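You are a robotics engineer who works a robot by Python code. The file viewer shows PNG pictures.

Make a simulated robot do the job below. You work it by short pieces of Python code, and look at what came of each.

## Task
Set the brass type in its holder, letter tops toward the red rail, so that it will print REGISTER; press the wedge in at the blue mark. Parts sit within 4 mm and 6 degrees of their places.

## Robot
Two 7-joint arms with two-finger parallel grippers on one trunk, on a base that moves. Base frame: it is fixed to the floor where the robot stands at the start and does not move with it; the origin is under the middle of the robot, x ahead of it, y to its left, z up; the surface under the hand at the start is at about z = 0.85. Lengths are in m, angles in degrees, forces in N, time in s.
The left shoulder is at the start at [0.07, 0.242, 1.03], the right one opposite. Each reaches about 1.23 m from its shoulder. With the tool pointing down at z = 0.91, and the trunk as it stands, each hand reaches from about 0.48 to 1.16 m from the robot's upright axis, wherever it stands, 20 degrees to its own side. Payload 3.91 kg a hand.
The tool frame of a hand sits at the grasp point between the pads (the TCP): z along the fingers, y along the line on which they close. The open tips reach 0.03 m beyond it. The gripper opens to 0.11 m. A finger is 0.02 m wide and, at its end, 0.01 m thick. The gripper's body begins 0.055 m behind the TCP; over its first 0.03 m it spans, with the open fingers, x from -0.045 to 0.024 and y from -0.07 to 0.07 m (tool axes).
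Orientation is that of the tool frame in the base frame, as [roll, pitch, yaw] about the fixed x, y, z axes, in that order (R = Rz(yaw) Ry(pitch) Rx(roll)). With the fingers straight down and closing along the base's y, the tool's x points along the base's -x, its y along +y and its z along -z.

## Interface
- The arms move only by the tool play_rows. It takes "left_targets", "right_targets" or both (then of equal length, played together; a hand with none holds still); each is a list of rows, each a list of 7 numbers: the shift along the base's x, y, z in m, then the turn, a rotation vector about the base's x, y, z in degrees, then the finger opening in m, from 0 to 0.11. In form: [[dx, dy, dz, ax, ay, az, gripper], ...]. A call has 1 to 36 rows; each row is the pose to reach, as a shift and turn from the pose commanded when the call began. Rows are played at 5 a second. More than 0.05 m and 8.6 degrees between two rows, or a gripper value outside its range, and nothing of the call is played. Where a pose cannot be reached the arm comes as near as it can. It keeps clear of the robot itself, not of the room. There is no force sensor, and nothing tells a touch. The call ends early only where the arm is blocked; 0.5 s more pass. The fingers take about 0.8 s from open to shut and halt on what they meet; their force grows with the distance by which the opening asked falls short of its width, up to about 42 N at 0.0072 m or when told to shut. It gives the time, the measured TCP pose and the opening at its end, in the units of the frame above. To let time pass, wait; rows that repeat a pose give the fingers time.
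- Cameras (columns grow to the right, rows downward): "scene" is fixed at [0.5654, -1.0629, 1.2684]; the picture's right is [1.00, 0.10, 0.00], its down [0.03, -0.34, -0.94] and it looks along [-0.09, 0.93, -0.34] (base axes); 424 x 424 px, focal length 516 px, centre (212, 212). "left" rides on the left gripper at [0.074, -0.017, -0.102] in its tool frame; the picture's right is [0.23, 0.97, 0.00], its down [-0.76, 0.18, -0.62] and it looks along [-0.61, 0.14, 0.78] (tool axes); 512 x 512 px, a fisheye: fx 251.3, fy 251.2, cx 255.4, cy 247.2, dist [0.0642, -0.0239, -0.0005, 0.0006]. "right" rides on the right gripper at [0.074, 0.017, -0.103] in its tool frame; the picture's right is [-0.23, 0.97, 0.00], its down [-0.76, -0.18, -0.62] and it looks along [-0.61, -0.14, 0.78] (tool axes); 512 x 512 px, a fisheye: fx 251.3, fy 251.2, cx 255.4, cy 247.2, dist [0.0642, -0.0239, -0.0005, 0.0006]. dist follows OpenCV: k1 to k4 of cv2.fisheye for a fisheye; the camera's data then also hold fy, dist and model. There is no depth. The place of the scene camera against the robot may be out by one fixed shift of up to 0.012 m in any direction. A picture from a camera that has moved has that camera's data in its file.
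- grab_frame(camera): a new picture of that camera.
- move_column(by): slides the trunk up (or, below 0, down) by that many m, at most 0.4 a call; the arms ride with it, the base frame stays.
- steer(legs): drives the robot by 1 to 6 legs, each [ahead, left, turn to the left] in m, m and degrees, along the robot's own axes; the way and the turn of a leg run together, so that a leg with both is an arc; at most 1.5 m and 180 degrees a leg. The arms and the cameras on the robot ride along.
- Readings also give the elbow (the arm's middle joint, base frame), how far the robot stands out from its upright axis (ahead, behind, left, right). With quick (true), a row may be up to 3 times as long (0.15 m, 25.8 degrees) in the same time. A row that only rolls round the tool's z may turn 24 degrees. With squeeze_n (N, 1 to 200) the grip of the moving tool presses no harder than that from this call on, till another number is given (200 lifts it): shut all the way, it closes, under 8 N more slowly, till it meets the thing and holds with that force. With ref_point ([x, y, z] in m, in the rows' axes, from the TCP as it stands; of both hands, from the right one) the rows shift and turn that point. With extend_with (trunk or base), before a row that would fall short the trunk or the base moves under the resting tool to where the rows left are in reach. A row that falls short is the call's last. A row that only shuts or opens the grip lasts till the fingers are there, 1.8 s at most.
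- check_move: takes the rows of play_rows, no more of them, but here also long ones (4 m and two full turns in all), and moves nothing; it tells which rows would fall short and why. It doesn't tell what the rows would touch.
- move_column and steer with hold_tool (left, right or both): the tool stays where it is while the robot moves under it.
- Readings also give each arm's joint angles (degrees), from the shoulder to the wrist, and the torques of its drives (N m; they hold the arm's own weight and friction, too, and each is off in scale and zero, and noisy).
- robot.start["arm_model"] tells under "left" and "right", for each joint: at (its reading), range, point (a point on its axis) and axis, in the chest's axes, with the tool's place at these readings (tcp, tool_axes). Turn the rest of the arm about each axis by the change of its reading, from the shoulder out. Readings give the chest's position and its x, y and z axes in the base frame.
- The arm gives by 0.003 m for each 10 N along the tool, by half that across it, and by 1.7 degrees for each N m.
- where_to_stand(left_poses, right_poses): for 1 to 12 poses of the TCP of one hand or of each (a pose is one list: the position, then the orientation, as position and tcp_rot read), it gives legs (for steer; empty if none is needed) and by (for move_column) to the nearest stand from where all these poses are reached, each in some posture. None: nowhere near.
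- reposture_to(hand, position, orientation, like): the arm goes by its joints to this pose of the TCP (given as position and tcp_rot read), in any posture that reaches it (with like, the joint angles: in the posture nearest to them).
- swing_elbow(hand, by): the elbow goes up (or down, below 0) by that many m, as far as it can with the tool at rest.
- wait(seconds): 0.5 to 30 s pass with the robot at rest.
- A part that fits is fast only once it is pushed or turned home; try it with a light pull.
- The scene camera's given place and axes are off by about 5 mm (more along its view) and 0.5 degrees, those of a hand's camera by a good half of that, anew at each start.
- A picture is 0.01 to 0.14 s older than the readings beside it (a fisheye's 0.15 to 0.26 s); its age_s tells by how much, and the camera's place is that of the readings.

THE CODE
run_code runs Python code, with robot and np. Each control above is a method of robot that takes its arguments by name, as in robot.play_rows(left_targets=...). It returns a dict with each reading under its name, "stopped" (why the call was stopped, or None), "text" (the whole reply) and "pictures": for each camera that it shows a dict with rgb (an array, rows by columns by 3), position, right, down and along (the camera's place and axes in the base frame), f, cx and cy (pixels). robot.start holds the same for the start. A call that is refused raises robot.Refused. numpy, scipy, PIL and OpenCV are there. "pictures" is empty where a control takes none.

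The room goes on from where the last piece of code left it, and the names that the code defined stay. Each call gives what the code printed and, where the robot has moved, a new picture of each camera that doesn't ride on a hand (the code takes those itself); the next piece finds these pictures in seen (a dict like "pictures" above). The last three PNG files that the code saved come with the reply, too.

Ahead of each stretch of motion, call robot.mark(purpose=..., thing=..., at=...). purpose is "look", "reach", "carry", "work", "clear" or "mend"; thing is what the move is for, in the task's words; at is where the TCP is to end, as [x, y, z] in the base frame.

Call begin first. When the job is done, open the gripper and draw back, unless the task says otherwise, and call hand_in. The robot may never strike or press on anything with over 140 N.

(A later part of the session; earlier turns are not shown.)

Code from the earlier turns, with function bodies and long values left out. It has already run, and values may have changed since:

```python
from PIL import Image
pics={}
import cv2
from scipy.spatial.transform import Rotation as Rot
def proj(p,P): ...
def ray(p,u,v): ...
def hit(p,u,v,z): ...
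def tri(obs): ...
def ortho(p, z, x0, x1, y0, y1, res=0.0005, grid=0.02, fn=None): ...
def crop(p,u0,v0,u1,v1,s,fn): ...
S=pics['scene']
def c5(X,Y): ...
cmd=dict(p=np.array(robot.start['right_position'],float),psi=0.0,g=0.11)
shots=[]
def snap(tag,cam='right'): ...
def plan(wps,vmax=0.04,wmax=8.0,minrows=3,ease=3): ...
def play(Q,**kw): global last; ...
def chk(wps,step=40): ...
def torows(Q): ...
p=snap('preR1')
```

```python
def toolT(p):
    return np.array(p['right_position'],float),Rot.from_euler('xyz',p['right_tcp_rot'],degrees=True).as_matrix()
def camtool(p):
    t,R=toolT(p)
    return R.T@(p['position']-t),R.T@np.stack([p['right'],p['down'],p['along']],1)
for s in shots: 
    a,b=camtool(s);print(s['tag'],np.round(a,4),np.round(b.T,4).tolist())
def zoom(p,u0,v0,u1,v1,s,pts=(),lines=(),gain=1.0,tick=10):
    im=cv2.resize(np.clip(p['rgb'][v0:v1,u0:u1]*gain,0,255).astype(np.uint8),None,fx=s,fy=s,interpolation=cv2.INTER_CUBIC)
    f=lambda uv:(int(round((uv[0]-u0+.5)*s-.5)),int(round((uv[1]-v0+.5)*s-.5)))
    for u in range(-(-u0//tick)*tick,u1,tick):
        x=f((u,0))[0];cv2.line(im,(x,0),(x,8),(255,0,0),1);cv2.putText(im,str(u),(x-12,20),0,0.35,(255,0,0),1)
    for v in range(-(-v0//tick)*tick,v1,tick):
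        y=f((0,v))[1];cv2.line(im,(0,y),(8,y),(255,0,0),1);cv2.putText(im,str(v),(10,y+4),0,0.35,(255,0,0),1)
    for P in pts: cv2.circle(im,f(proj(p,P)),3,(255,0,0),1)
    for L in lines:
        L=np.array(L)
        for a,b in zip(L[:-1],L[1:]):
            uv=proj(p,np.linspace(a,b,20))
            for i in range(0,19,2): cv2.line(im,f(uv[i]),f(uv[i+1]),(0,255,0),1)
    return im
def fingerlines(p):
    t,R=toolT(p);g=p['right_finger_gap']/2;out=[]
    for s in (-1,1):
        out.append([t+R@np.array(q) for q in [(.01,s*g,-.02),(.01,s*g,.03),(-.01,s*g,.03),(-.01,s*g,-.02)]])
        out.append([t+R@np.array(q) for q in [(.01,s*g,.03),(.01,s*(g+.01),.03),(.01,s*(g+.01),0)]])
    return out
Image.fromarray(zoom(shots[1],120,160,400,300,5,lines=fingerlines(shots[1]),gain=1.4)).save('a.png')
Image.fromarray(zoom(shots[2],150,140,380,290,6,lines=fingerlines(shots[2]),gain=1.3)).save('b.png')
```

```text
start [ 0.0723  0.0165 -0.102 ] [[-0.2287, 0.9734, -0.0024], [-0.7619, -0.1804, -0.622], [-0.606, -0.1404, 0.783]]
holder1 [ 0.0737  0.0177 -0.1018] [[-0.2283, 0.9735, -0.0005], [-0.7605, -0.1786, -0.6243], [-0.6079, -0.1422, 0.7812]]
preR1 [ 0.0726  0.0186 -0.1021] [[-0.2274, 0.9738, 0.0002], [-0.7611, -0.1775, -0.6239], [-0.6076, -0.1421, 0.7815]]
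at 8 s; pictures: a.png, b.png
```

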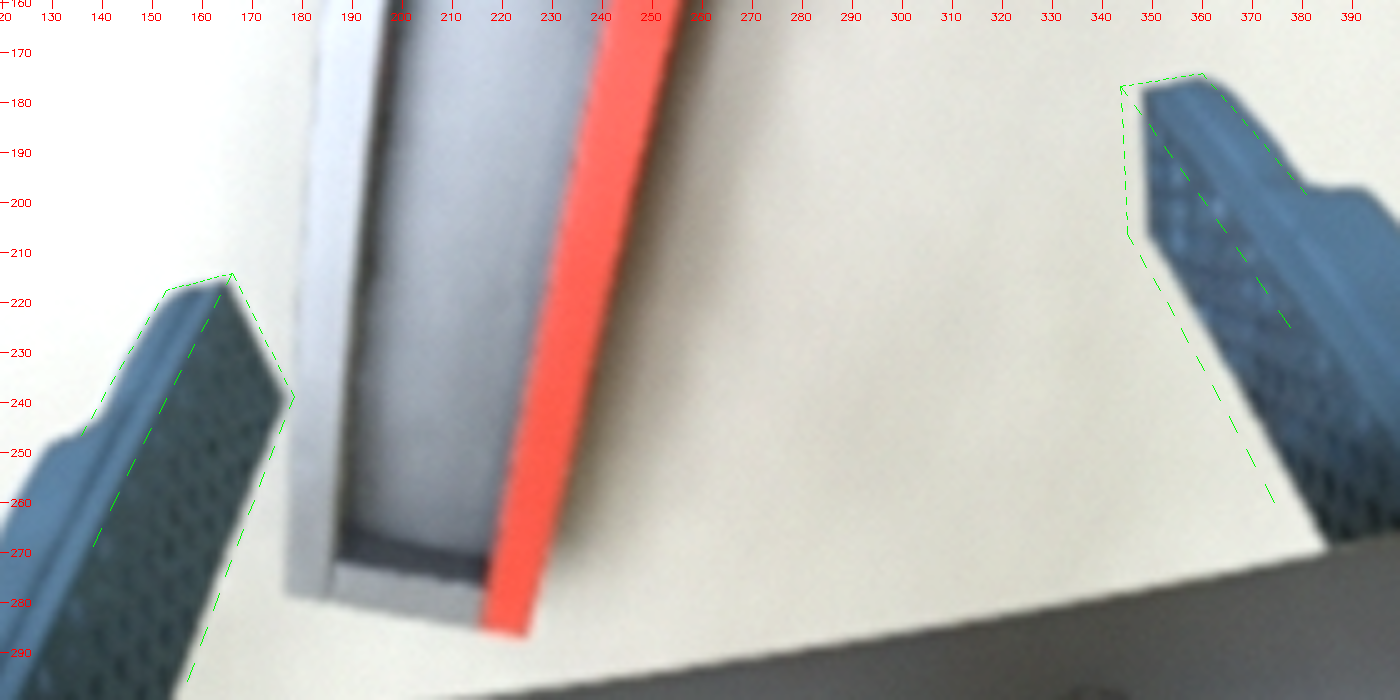

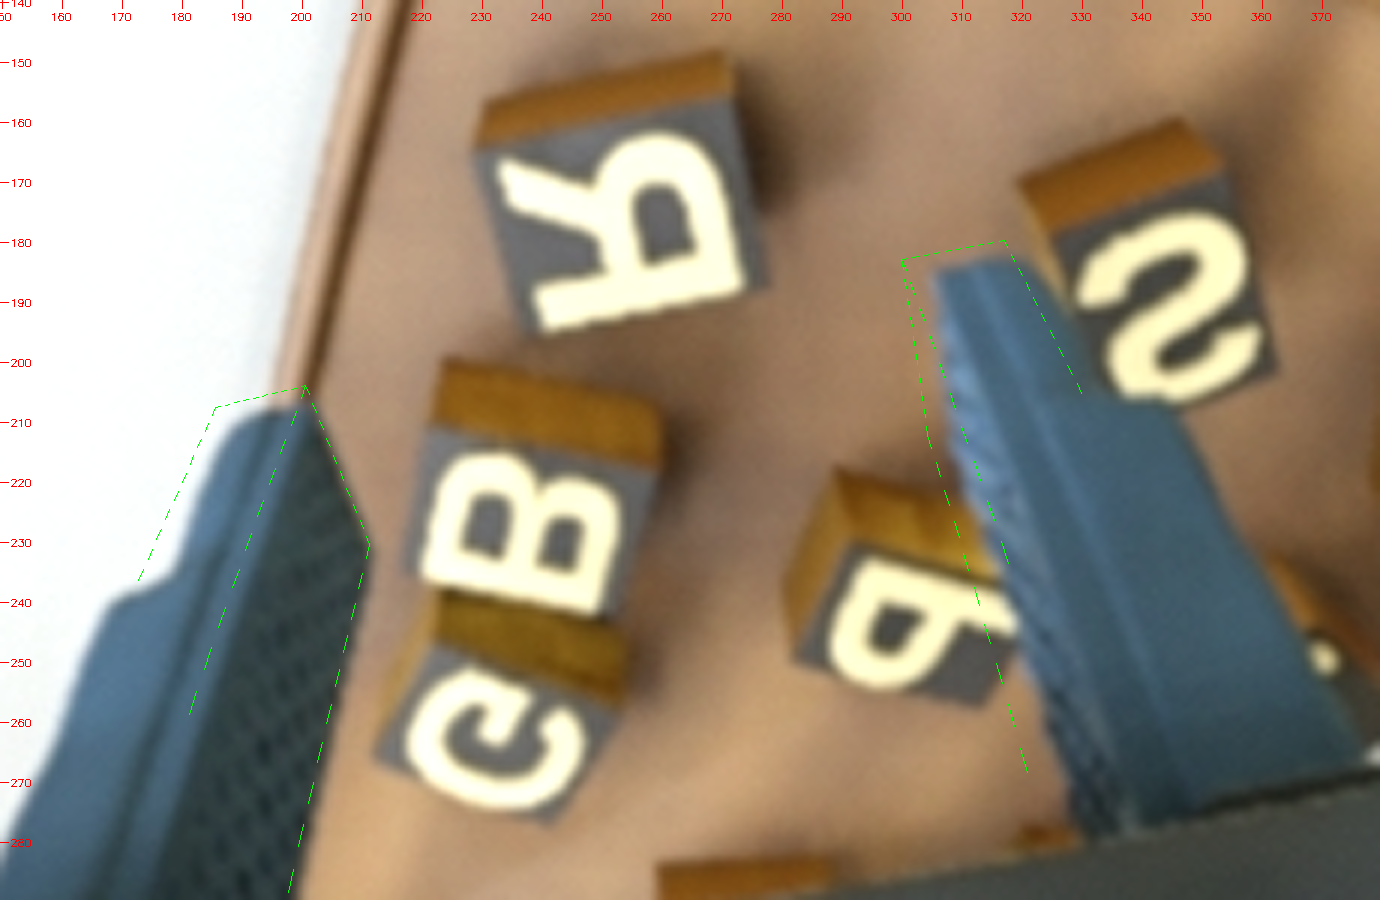

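```python
print(robot.grab_frame(camera='right').keys())
Image.fromarray(zoom(pics['left'],0,15,150,160,7,gain=1.2)).save('a.png')
Image.fromarray(zoom(pics['right'],405,10,512,150,7,gain=1.2)).save('b.png')
Image.fromarray(zoom(shots[2],210,65,450,260,5,gain=1.1)).save('c.png')
```

```text
dict_keys(['stopped', 'text', 'taken', 'pictures'])
at 8 s; pictures: a.png, b.png, c.png
```

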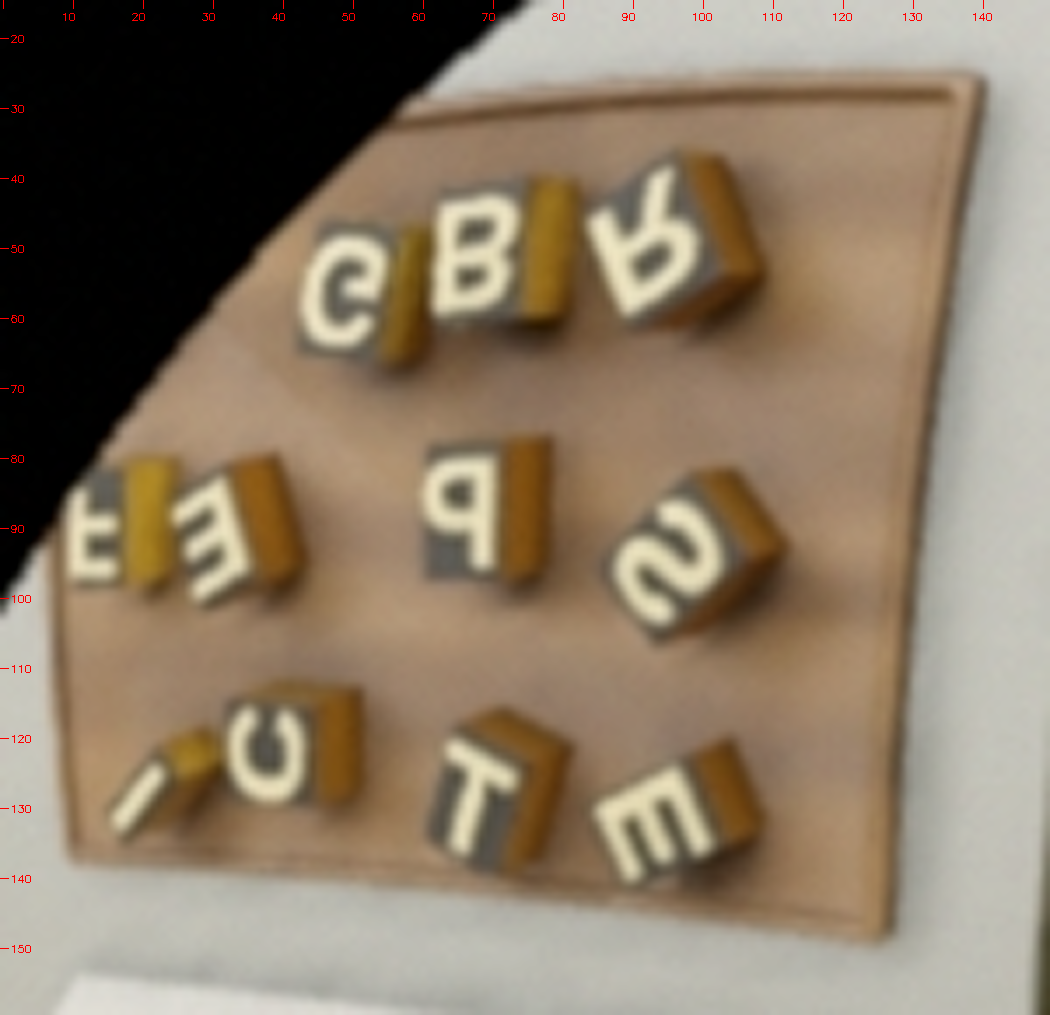

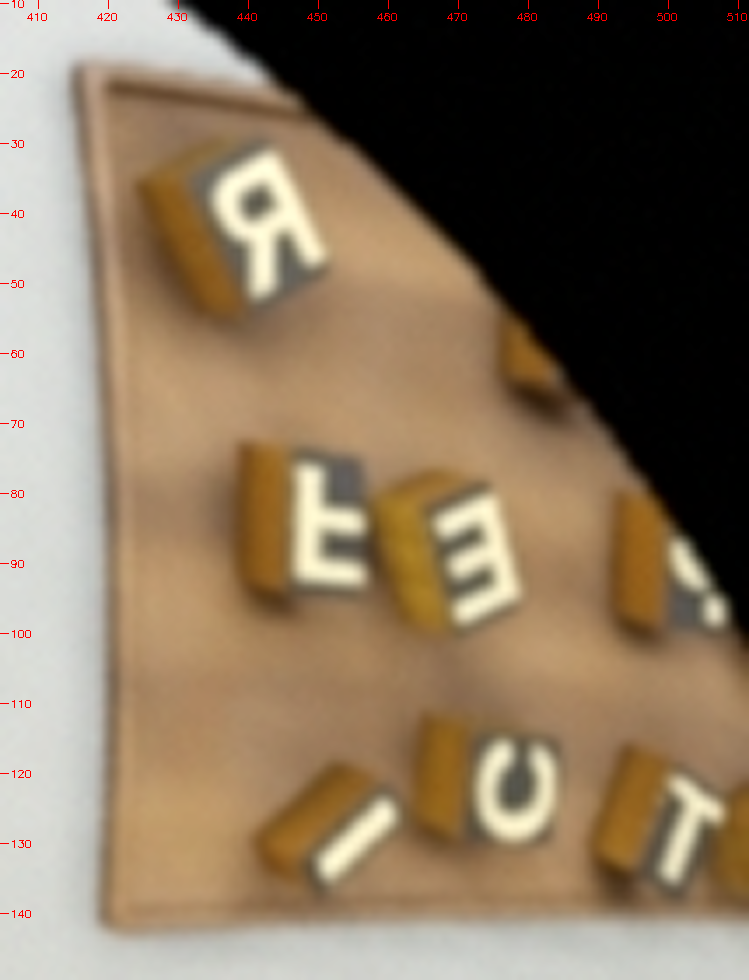

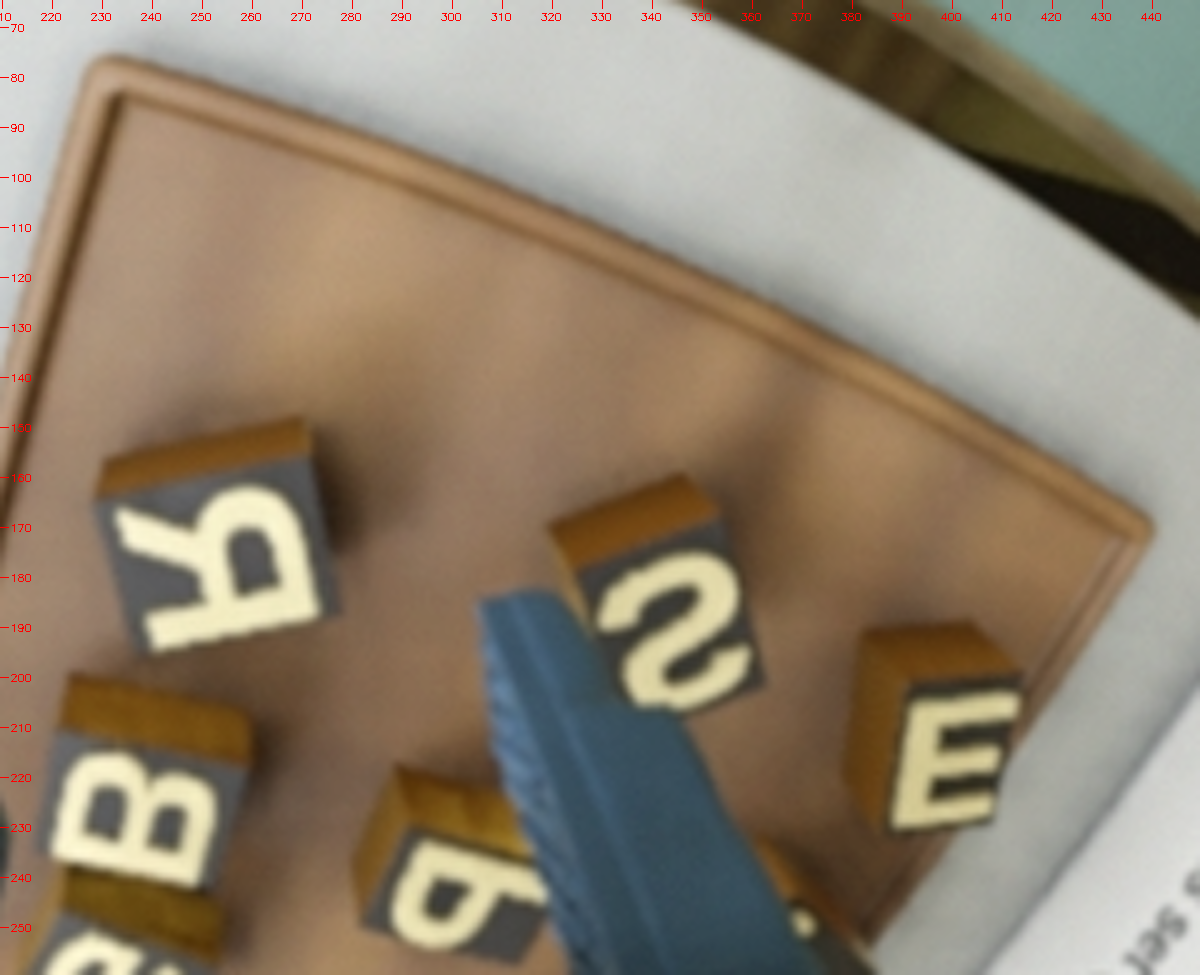

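```python
L0=pics['left'];R0=pics['right'];A=shots[2];H1=shots[1]
def za(u0,v0,s): return lambda X,Y:(u0+(X+.5)/s-.5,v0+(Y+.5)/s-.5)
l=za(0,15,7);r=za(405,10,7);a=za(210,65,5);a6=za(150,140,6)
T={
'Rtop_bl':[(L0,*l(679,153)),(A,*a6(473,150))],
'Rtop_tl':[(L0,*l(728,283)),(A,*a6(735,92))],
'Rbot_bl':[(L0,*l(718,152)),(A,*a6(486,102))],
'Rbot_tl':[(L0,*l(766,272)),(A,*a6(722,49))],
'Rhole':[(L0,*l(657,256)),(A,*a6(664,222))],
'Phole':[(L0,*l(458,497)),(A,*a6(889,628))],
'Btop1':[(L0,*l(532,180)),(A,*a6(430,425))],
'Btop2':[(L0,*l(520,322)),(A,*a6(660,472))],
'Bbot1':[(L0,*l(577,178)),(A,*a6(444,358))],
'Bbot2':[(L0,*l(566,318)),(A,*a6(662,402))],
'Etop':[(L0,*l(690,756)),(A,*a(907,683))],
'Ebot':[(L0,*l(733,738)),(A,*a(865,630))],
'Chole':[(L0,*l(266,752)),(R0,*r(516,790))],
'Icen':[(L0,*l(140,800)),(R0,*r(356,841))],
'traycorner_in':[(L0,*l(955,93)),(A,*a(120,92))],
'Sbot':[(L0,*l(787,545)),(A,*a(684,474))],
}
for k,v in T.items():
    X,e=tri(v);print(k,np.round(X,4),e)
Image.fromarray(np.vstack([zoom(R0,110,0,240,40,9),zoom(H1,150,255,280,300,9),zoom(H1,180,0,310,85,9)])).save('a.png')
```

```text
Rtop_bl [0.6141 0.153  0.8681] [array([-0.3,  0.7]), array([-1.2, -0.8])]
Rtop_tl [0.6447 0.1709 0.8695] [array([-0.3,  0.4]), array([-0.6, -0.7])]
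Rbot_bl [0.6136 0.1559 0.856 ] [array([-0.4,  0.9]), array([-1.5, -0.9])]
Rbot_tl [0.6426 0.1726 0.8562] [array([-0.5,  0.7]), array([-1.1, -1.1])]
Rhole [0.6392 0.1549 0.8771] [array([-0.9,  1.1]), array([-1.8, -2.2])]
Phole [0.6926 0.1028 0.879 ] [array([-0.4,  0.2]), array([-0. , -0.8])]
Btop1 [0.6177 0.1105 0.8672] [array([-0.7,  0.8]), array([-1.2, -1.4])]
Btop2 [0.6516 0.117  0.8755] [array([-0.5,  0.3]), array([-0.3, -0.9])]
Bbot1 [0.6173 0.1144 0.8538] [array([-0.6,  0.8]), array([-1.2, -1.2])]
Bbot2 [0.6514 0.119  0.8592] [array([-0.3,  0.3]), array([-0.3, -0.7])]
Etop [0.7549 0.1704 0.8773] [array([-0.4,  0.3]), array([-0.2, -0.9])]
Ebot [0.7549 0.1711 0.8578] [array([-0.4,  0.3]), array([-0.2, -0.8])]
Chole [0.7579 0.0339 0.8791] [array([-0.1,  0.6]), array([-0.1, -0.6])]
Icen [ 0.7711 -0.0207  0.8784] [array([-0. ,  0.4]), array([-0.1, -0.4])]
traycorner_in [0.6006 0.2135 0.8529] [array([-0.2,  0.8]), array([-1.7, -0.6])]
Sbot [0.7067 0.1852 0.8587] [array([-0.4,  0.4]), array([-0.5, -1. ])]
at 8 s; pictures: a.png
```

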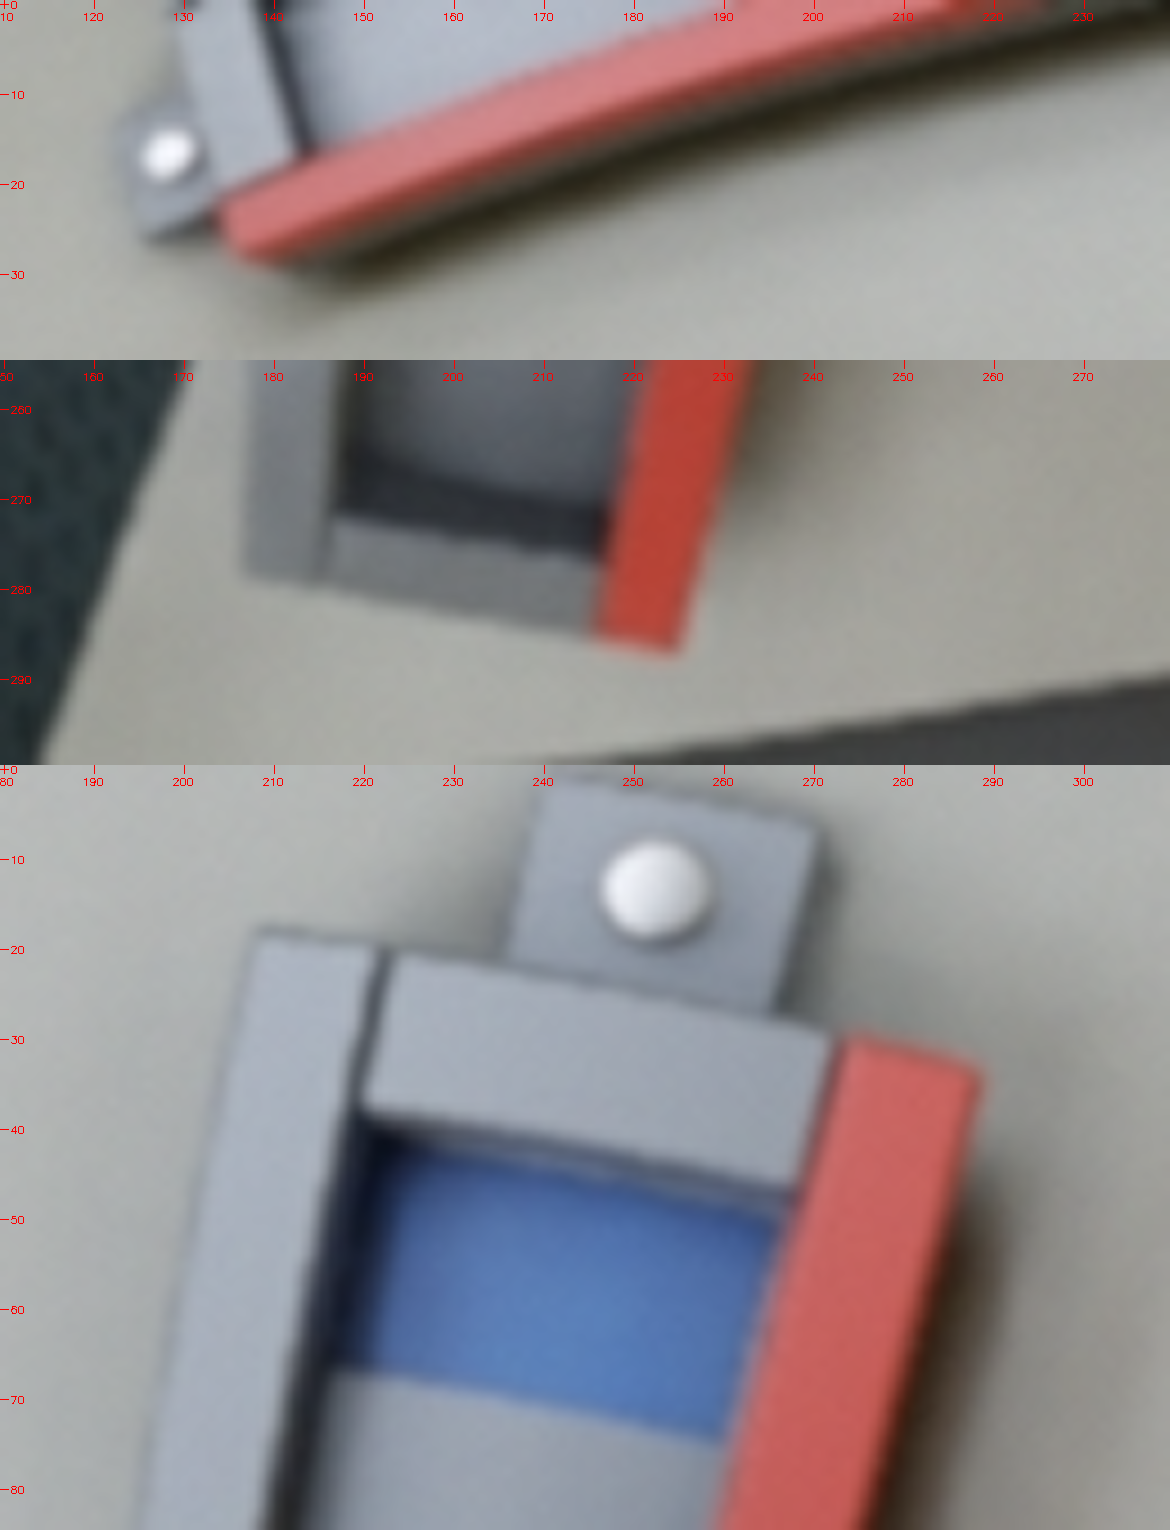

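```python
print(tri([(R0,142.8,17.3),(H1,216.7,276.7)]))
print(tri([(R0,133.8,21.8),(H1,215.7,285.3)]))
def vert(p,top,bot,zt):
    X=hit(p,*top,zt)
    zs=np.arange(zt-0.05,zt,0.0001)
    e=np.linalg.norm(proj(p,np.c_[np.tile(X[:2],(len(zs),1)),zs])-bot,axis=1)
    return round(zt-zs[e.argmin()],4),round(e.min(),2)
print(vert(A,a6(430,425),a6(444,358),.876),vert(A,a6(660,472),a6(662,402),.876),vert(A,a(907,683),a(865,630),.876),vert(A,a(887,833),a(843,780),.876),vert(A,a6(473,150),a6(486,102),.876),vert(A,a6(735,92),a6(722,49),.876),vert(A,a6(1057,232),a6(1018,180),.876),vert(A,a6(852,543),a6(836,467),.876))
C=np.array([hit(A,*a6(*q),0.876) for q in [(473,150),(735,92),(770,287),(528,339)]])
print(np.round(C,4),C.mean(0))
for i in range(4):
    d=C[(i+1)%4]-C[i];print(round(np.linalg.norm(d),4),round(np.degrees(np.arctan2(d[1],d[0])),1))
from scipy.optimize import least_squares
# hand-eye from fingertips
Rc0=np.mean([camtool(s)[1] for s in shots],0);U,_,Vt=np.linalg.svd(Rc0);Rc0=U@Vt
tc0=np.array([0.074,0.017,-0.103])
def camdict(t,R,base=shots[0]):
    d={k:base[k] for k in ('f','fy','cx','cy','dist','model')}
    d.update(position=t,right=R[:,0],down=R[:,1],along=R[:,2]);return d
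fobs=[(.11,.01,-1,165,215.5),(.11,-.01,-1,176.8,240),(.11,.01,1,348,177.5),(.11,-.01,1,349.5,205.5),(.06,.01,-1,201.5,207.5),(.06,-.01,-1,211.3,231),(.06,.01,1,305,184.5),(.06,-.01,1,307.5,212)]
def res(x):
    c=camdict(tc0+x[:3],Rot.from_rotvec(x[3:6]).as_matrix()@Rc0)
    r=[]
    for g,X,s,u,v in fobs: r+=list((proj(c,[X*(1+x[7]),s*(g+x[6])/2,0.03])-[u,v])/0.5)
    return np.r_[r,x[:3]/0.002,x[3:6]/np.radians(.25),x[6]/0.003,x[7]/0.05]
s=least_squares(res,np.zeros(8));print(np.round(s.x,4),np.round(s.fun,1))
```

```text
(array([ 0.52799031, -0.45920088,  0.87689898]), [array([0.1, 0.1]), array([-0.1,  0.1])])
(array([ 0.52839533, -0.47329866,  0.87694079]), [array([0., 0.]), array([-0.1,  0. ])])
(np.float64(0.0201), np.float64(0.29)) (np.float64(0.0203), np.float64(0.52)) (np.float64(0.02), np.float64(0.64)) (np.float64(0.02), np.float64(1.31)) (np.float64(0.0194), np.float64(0.17)) (np.float64(0.0197), np.float64(0.89)) (np.float64(0.0203), np.float64(1.16)) (np.float64(0.0214), np.float64(0.18))
[[0.6152 0.1557 0.876 ]
 [0.6444 0.1724 0.876 ]
 [0.6573 0.1483 0.876 ]
 [0.6288 0.1315 0.876 ]] [0.63642246 0.15198461 0.876     ]
0.0336 29.9
0.0273 -61.7
0.0332 -149.5
0.0277 119.3
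[-0.0014  0.      0.0033  0.0002  0.0001  0.0022  0.0017 -0.0674] [-0.4  0.7 -0.5 -1.7 -0.9 -0.4 -1.7 -0.5  0.  -1.3  0.6  1.4  0.   0.7
  2.6  1.  -0.7  0.   1.7  0.   0.   0.5  0.6 -1.3]
at 8 s; pictures: none, as the robot has not moved
```

```python
cmd['p']=cmd['p']+np.array([0,-0.0023,0.0002])
def campose(p):
    Rw=np.stack([p['right'],p['down'],p['along']],1);U,_,Vt=np.linalg.svd(Rw);Rw=U@Vt
    R=Rw@Rc0.T;return p['position']-R@tc0,R
def show(p):
    t,R=campose(p);print(p['tag'],'tcp from cam',np.round(t,4),np.round(Rot.from_matrix(R).as_euler('xyz',degrees=True),2),'read',p['right_position'],p['right_tcp_rot'])
for s in shots: show(s)
robot.mark(purpose='reach',thing='type R',at=[0.6364,0.152,0.8975])
play(plan([(0.6364,0.152,0.8975,-60,0.05)],vmax=0.02))
p=snap('atR1');show(p)
Image.fromarray(zoom(p,170,150,350,290,7,gain=1.2)).save('a.png')
```

```text
start tcp from cam [ 0.73   -0.3531  1.1417] [ 1.7999e+02 -8.0000e-02 -1.7993e+02] read [0.7284, -0.3528, 1.1428] [-179.9, 0.0, -179.9]
holder1 tcp from cam [ 0.545  -0.3323  0.9691] [179.94  -0.24 115.19] read [0.5443, -0.3322, 0.9702] [179.9, -0.3, 115.2]
preR1 tcp from cam [0.6384 0.152  0.9555] [-1.7963e+02 -8.0000e-02  1.1994e+02] read [0.6363, 0.1525, 0.9564] [-179.7, -0.1, 119.9]
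t 9.0 cmd [0.6364 0.152  0.8975] -60.0 meas [0.6363, 0.1534, 0.8985] [-179.8, 0.2, 119.9] gap 0.0512 J [102.0, 15.1, -95.2, 106.3, -79.9, 85.0, -29.7]
atR1 tcp from cam [0.6377 0.1533 0.8975] [-179.69    0.18  120.09] read [0.6363, 0.1534, 0.8985] [-179.8, 0.2, 119.9]
at 9 s; pictures: scene, a.png
```

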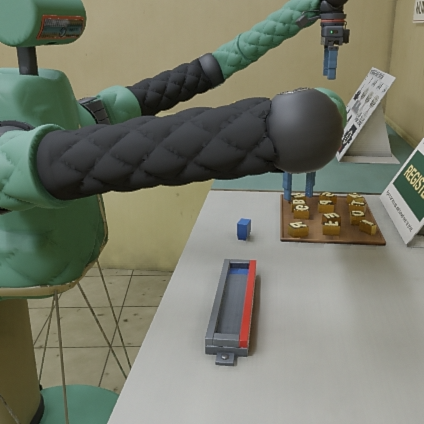

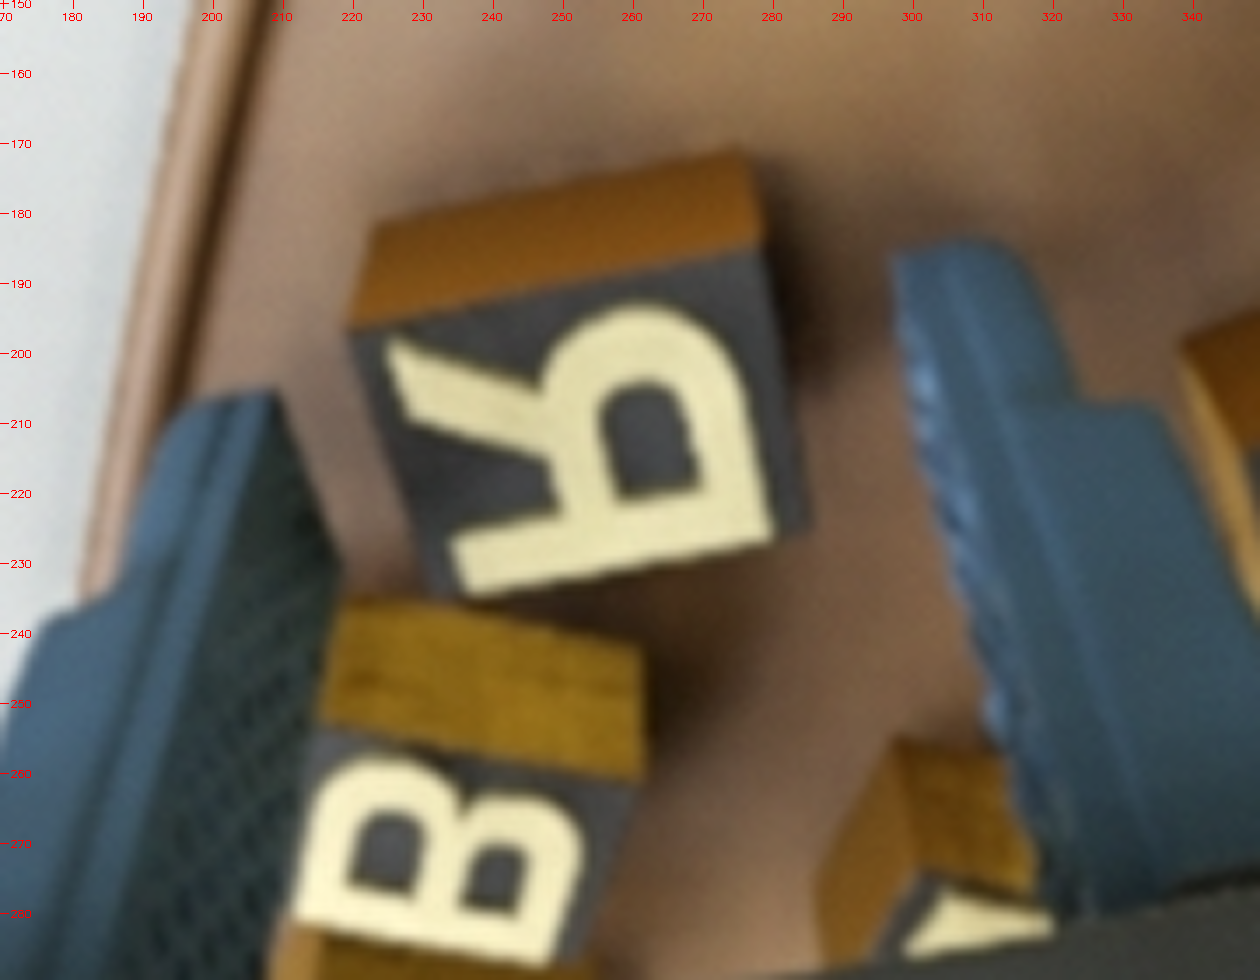

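```python
HE=s0=least_squares(res,np.zeros(8)).x
def cor(p,x=None):
    x=HE if x is None else x
    t,R=campose(p)
    q=dict(p);Rw=R@Rot.from_rotvec(x[3:6]).as_matrix()@Rc0
    q.update(position=t+R@(tc0+x[:3]),right=Rw[:,0],down=Rw[:,1],along=Rw[:,2]);q['t']=t;q['R']=R
    return q
B=shots[-1];b7=za(170,150,7)
pairs=[((473,150),(347,331)),((735,92),(763,246)),((770,287),(812,530)),((486,102),(375,226)),((722,49),(742,148)),((664,222),(652,440)),((430,425),(320,728)),((660,472),(645,783))]
for x in (np.zeros(8),HE):
    for q1,q2 in pairs:
        X,e=tri([(cor(A,x),*a6(*q1)),(cor(B,x),*b7(*q2))]);print(np.round(X,4),e)
    print()
for z in (0.872,0.874,0.876):
    C=np.array([hit(cor(B),*b7(*q),z) for q in [(347,331),(763,246),(812,530),(428,600)]])
    t,R=campose(B)
    print(z,np.round((C-t)@R,4).tolist(),np.linalg.norm(C[0]-C[1]))
    C=np.array([hit(cor(A),*a6(*q),z) for q in [(473,150),(735,92),(770,287),(528,339)]]);print(np.linalg.norm(C[0]-C[1]))
```

```text
[0.6147 0.1478 0.8553] [array([-0.4, -0.1]), array([0.5, 0.1])]
[0.648  0.1665 0.8545] [array([ 0.6, -0.1]), array([-0.7,  0.2])]
[0.6616 0.1416 0.8592] [array([ 0.6, -0.1]), array([-0.8,  0.2])]
[0.6146 0.145  0.8256] [array([-0.3, -0.1]), array([0.3, 0.1])]
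[0.6485 0.1643 0.825 ] [array([ 0.8, -0.2]), array([-1. ,  0.3])]
[0.644  0.1462 0.8582] [array([ 0.5, -0. ]), array([-0.6,  0.1])]
[0.6201 0.1082 0.8651] [array([1.2, 0.1]), array([-1.5, -0.2])]
[0.6551 0.1088 0.8628] [array([ 0.6, -0. ]), array([-0.7,  0. ])]

[0.6152 0.1467 0.8521] [array([-0.4, -0.1]), array([0.5, 0.1])]
[0.6485 0.1653 0.8514] [array([ 0.6, -0.1]), array([-0.7,  0.2])]
[0.662  0.1404 0.856 ] [array([ 0.7, -0.1]), array([-0.8,  0.2])]
[0.615  0.1439 0.8223] [array([-0.3, -0.1]), array([0.3, 0.1])]
[0.649  0.1631 0.8219] [array([ 0.8, -0.2]), array([-1. ,  0.3])]
[0.6444 0.145  0.8551] [array([ 0.5, -0. ]), array([-0.7,  0.1])]
[0.6205 0.1071 0.8619] [array([1.2, 0.1]), array([-1.5, -0.2])]
[0.6555 0.1076 0.8596] [array([ 0.6, -0. ]), array([-0.7,  0. ])]

0.872 [[0.0151, -0.0173, 0.0256], [0.0147, 0.0162, 0.0254], [-0.0123, 0.0156, 0.0255], [-0.012, -0.0186, 0.0257]] 0.033547454356448174
0.033745445526522005
0.874 [[0.016, -0.0168, 0.0236], [0.0156, 0.0162, 0.0234], [-0.0109, 0.0156, 0.0235], [-0.0106, -0.018, 0.0237]] 0.033010252944407986
0.033377027274862164
0.876 [[0.0169, -0.0162, 0.0216], [0.0166, 0.0163, 0.0214], [-0.0096, 0.0156, 0.0215], [-0.0093, -0.0174, 0.0217]] 0.032473051532367896
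0.03300860902320232
at 9 s; pictures: none, as the robot has not moved
```

```python
p=snap('atR1b');show(p);print(p['age_s'],B['age_s'],A['age_s'])
d=np.abs(p['rgb'].astype(int)-B['rgb']).mean(2);print(d.mean())
print(cv2.phaseCorrelate(B['rgb'][150:290,210:290].mean(2),p['rgb'][150:290,210:290].mean(2)))
Image.fromarray(zoom(p,170,150,350,290,7,gain=1.2)).save('a.png')
Image.fromarray(p['rgb']).resize((1024,1024),Image.BICUBIC).save('b.png')
```

```text
atR1b tcp from cam [0.6377 0.1533 0.8975] [-179.69    0.18  120.09] read [0.6363, 0.1534, 0.8985] [-179.8, 0.2, 119.9]
0.168 0.168 0.196
5.153087615966797
((-0.018439738292485686, 0.01803870034211741), 0.9795837270446233)
at 9 s; pictures: a.png, b.png
```

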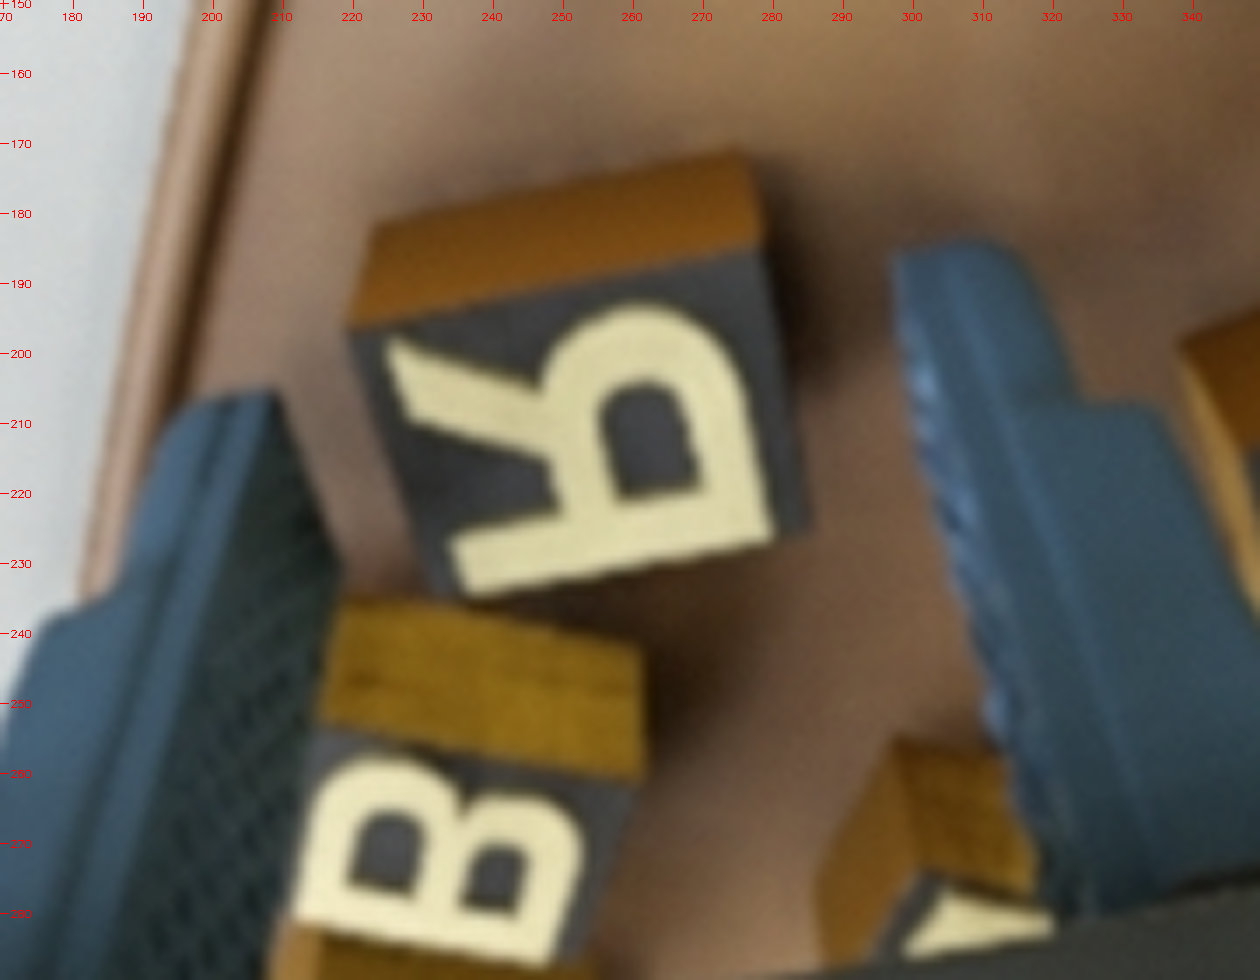

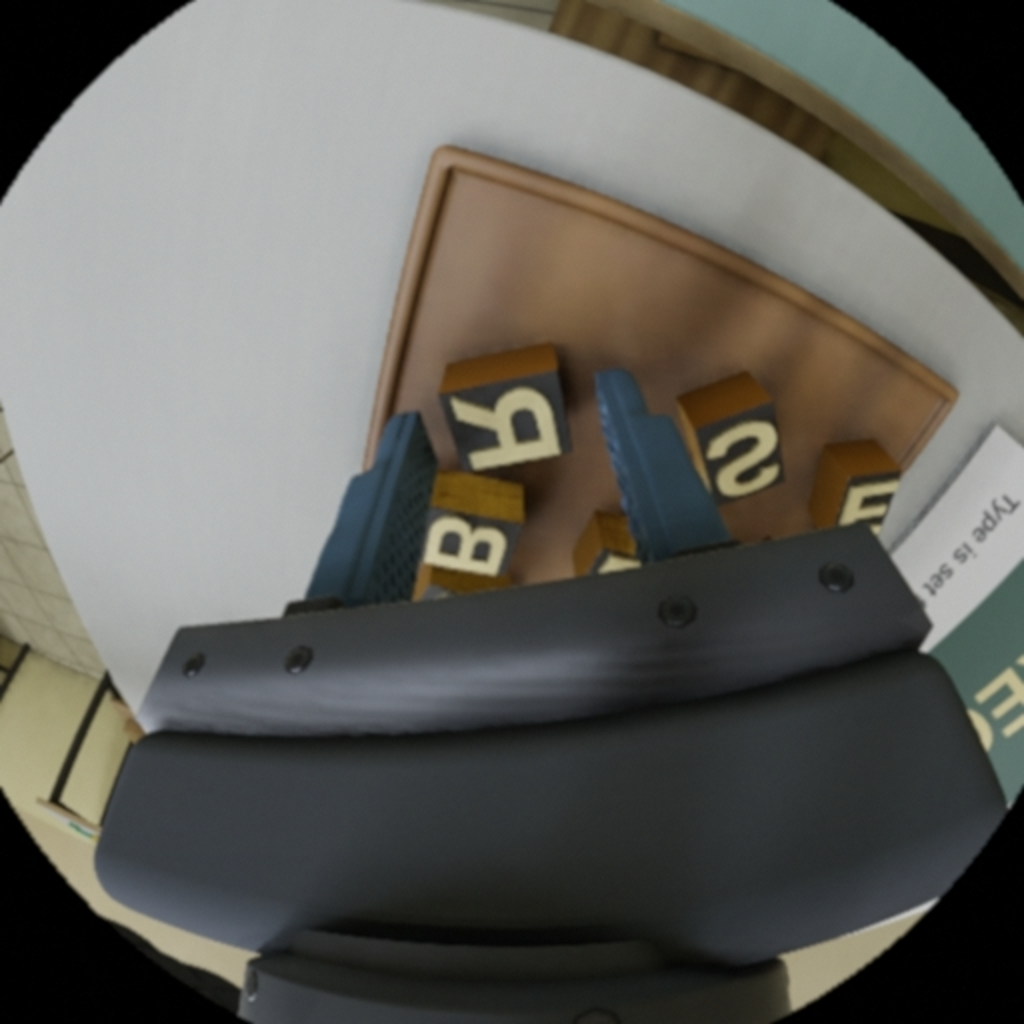

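```python
import time
def grip(g,**kw):
    return play([[*cmd['p'],cmd['psi'],g]],**kw)
grip(0.0,squeeze_n=25)
time.sleep(0.4)
p=snap('gripR1');show(p)
Image.fromarray(zoom(p,190,155,330,265,9,gain=1.3)).save('a.png')
```

```text
t 10.2 cmd [0.6364 0.152  0.8975] -60.0 meas [0.6372, 0.1523, 0.8985] [-179.7, -0.1, 119.9] gap 0.0336 J [101.8, 15.3, -95.0, 106.3, -79.8, 84.9, -29.9]
gripR1 tcp from cam [0.6387 0.1516 0.8983] [-1.7974e+02 -1.4000e-01  1.2000e+02] read [0.6372, 0.1523, 0.8985] [-179.7, -0.1, 119.9]
at 10 s; pictures: scene, a.png
```

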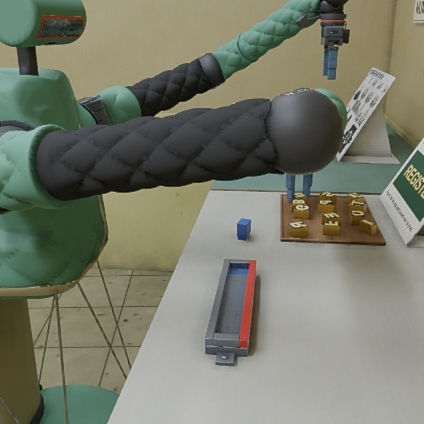

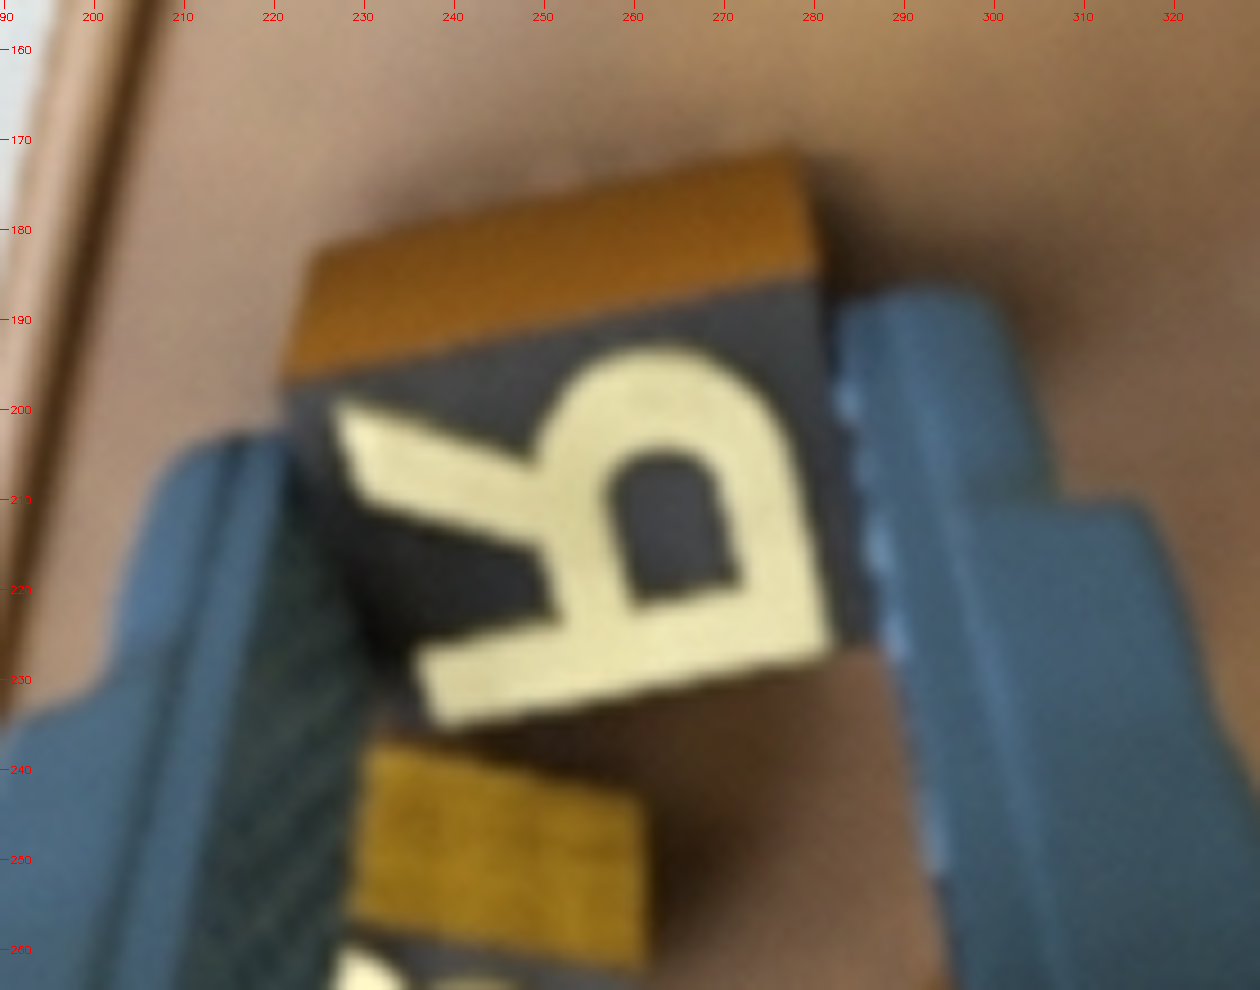

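```python
G=shots[-1]
sc=[robot.grab_frame(camera='scene')['pictures']['scene'] for i in range(4)]
S1=dict(sc[0]);S1['rgb']=np.mean([s['rgb'] for s in sc],0).astype(np.uint8)
Image.fromarray(np.hstack([zoom(S1,275,170,325,225,13,gain=1.2),zoom(S,275,170,325,225,13,gain=1.2)])).save('a.png')
L1=robot.grab_frame(camera='left')['pictures']['left']
Image.fromarray(zoom(L1,40,0,170,110,8,gain=1.2)).save('b.png')
a1=ortho(cor(A),0.855,0.58,0.80,0.08,0.23,0.0003,0.02);a2=ortho(cor(G),0.855,0.58,0.80,0.08,0.23,0.0003,0.02)
Image.fromarray(np.hstack([a1,a2])).save('c.png')
```

```text
at 10 s; pictures: a.png, b.png, c.png
```

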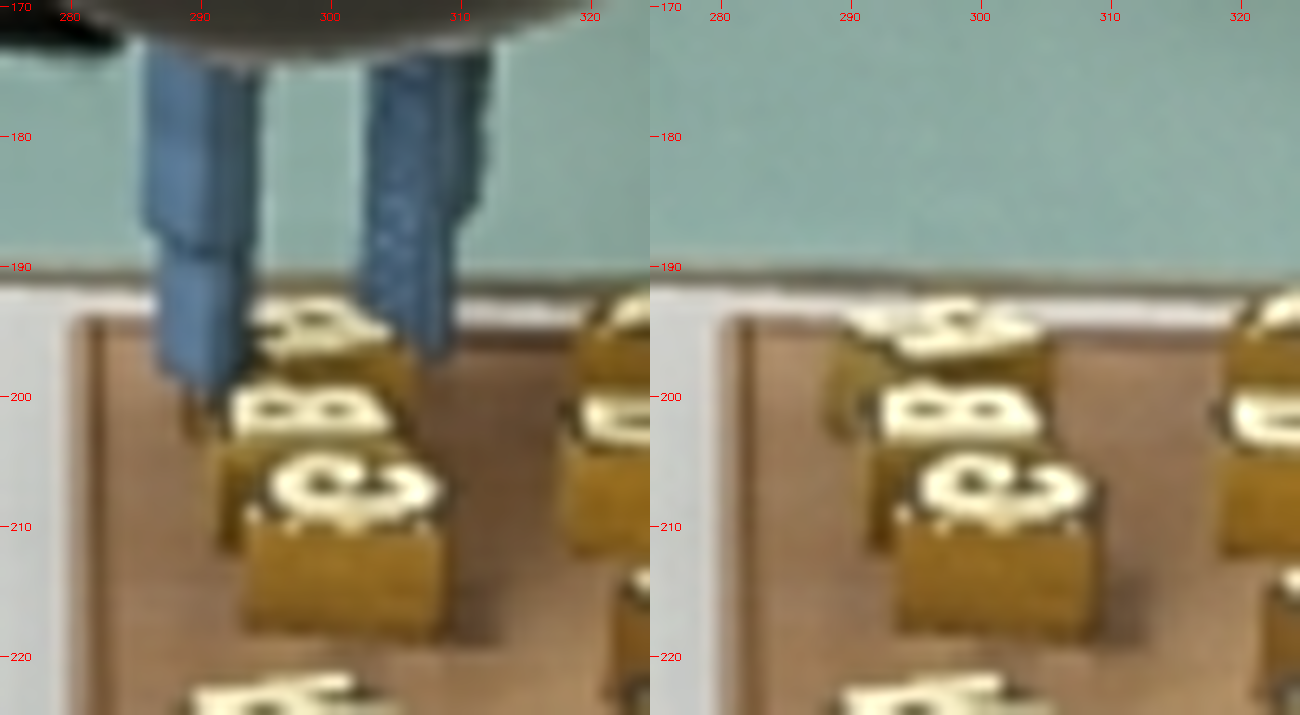

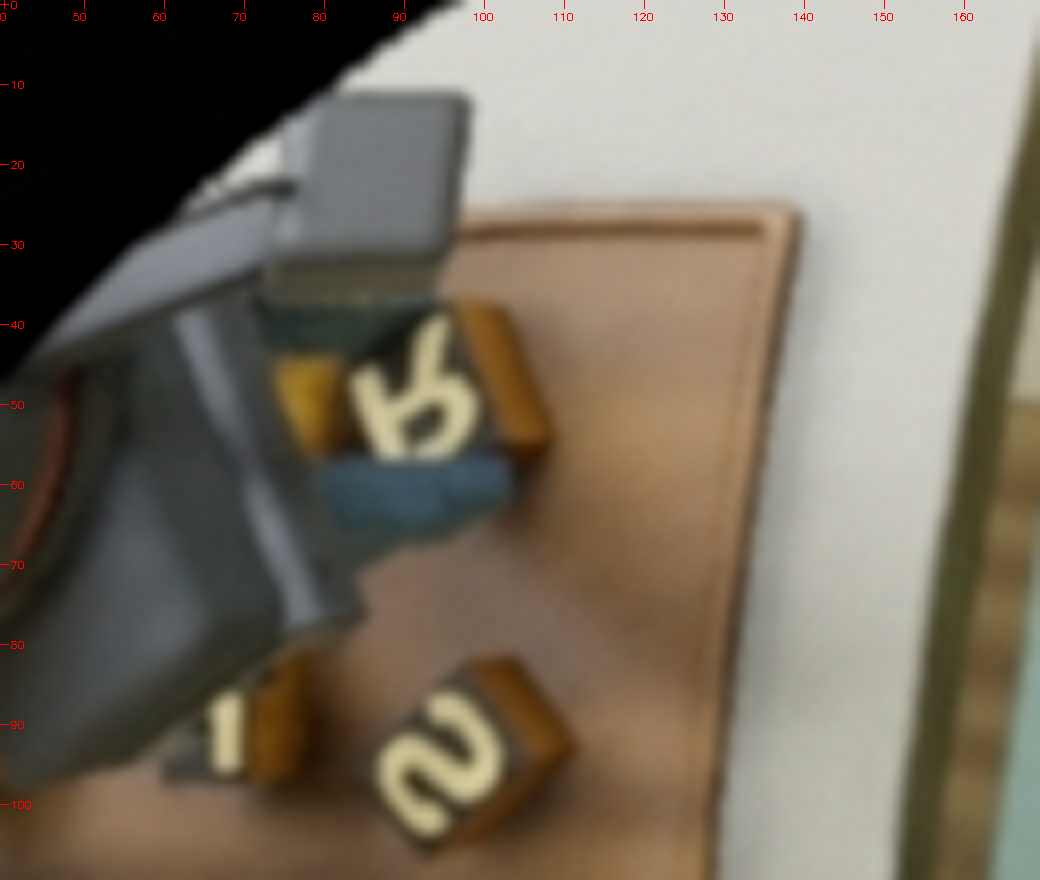

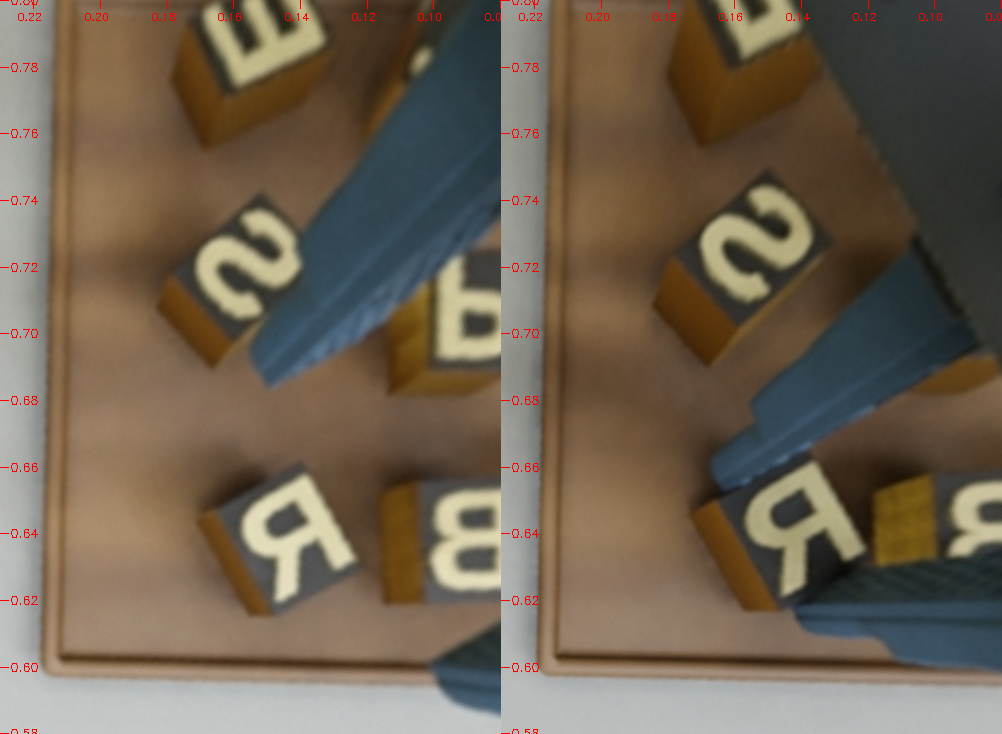

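```python
robot.mark(purpose='carry',thing='type R',at=[0.511,-0.444,0.932])
play(plan([(0.6364,0.152,0.935,-60,0),(0.615,0.07,0.962,-66,0),(0.52,-0.38,0.952,-89,0),(0.511,-0.444,0.932,-91.2,0)]))
time.sleep(0.5)
p=snap('hovR1');show(p)
Image.fromarray(p['rgb']).resize((1024,1024),Image.BICUBIC).save('a.png')
Image.fromarray(zoom(p,180,130,340,270,7,gain=1.3)).save('b.png')
S2=robot.grab_frame(camera='scene')['pictures']['scene']
Image.fromarray(zoom(S2,180,270,290,375,9,gain=1.2)).save('c.png')
```

```text
t 15.2 cmd [ 0.511 -0.444  0.932] -91.2 meas [0.5116, -0.4452, 0.9327] [-180.0, 0.3, 88.8] gap 0.0337 J [107.9, 86.1, -95.1, 132.5, -80.8, 98.5, -41.7]
hovR1 tcp from cam [ 0.5111 -0.4452  0.9319] [-1.7995e+02  8.0000e-02  8.8860e+01] read [0.5116, -0.4452, 0.9327] [-180.0, 0.3, 88.8]
at 15 s; pictures: scene, a.png, b.png, c.png
```

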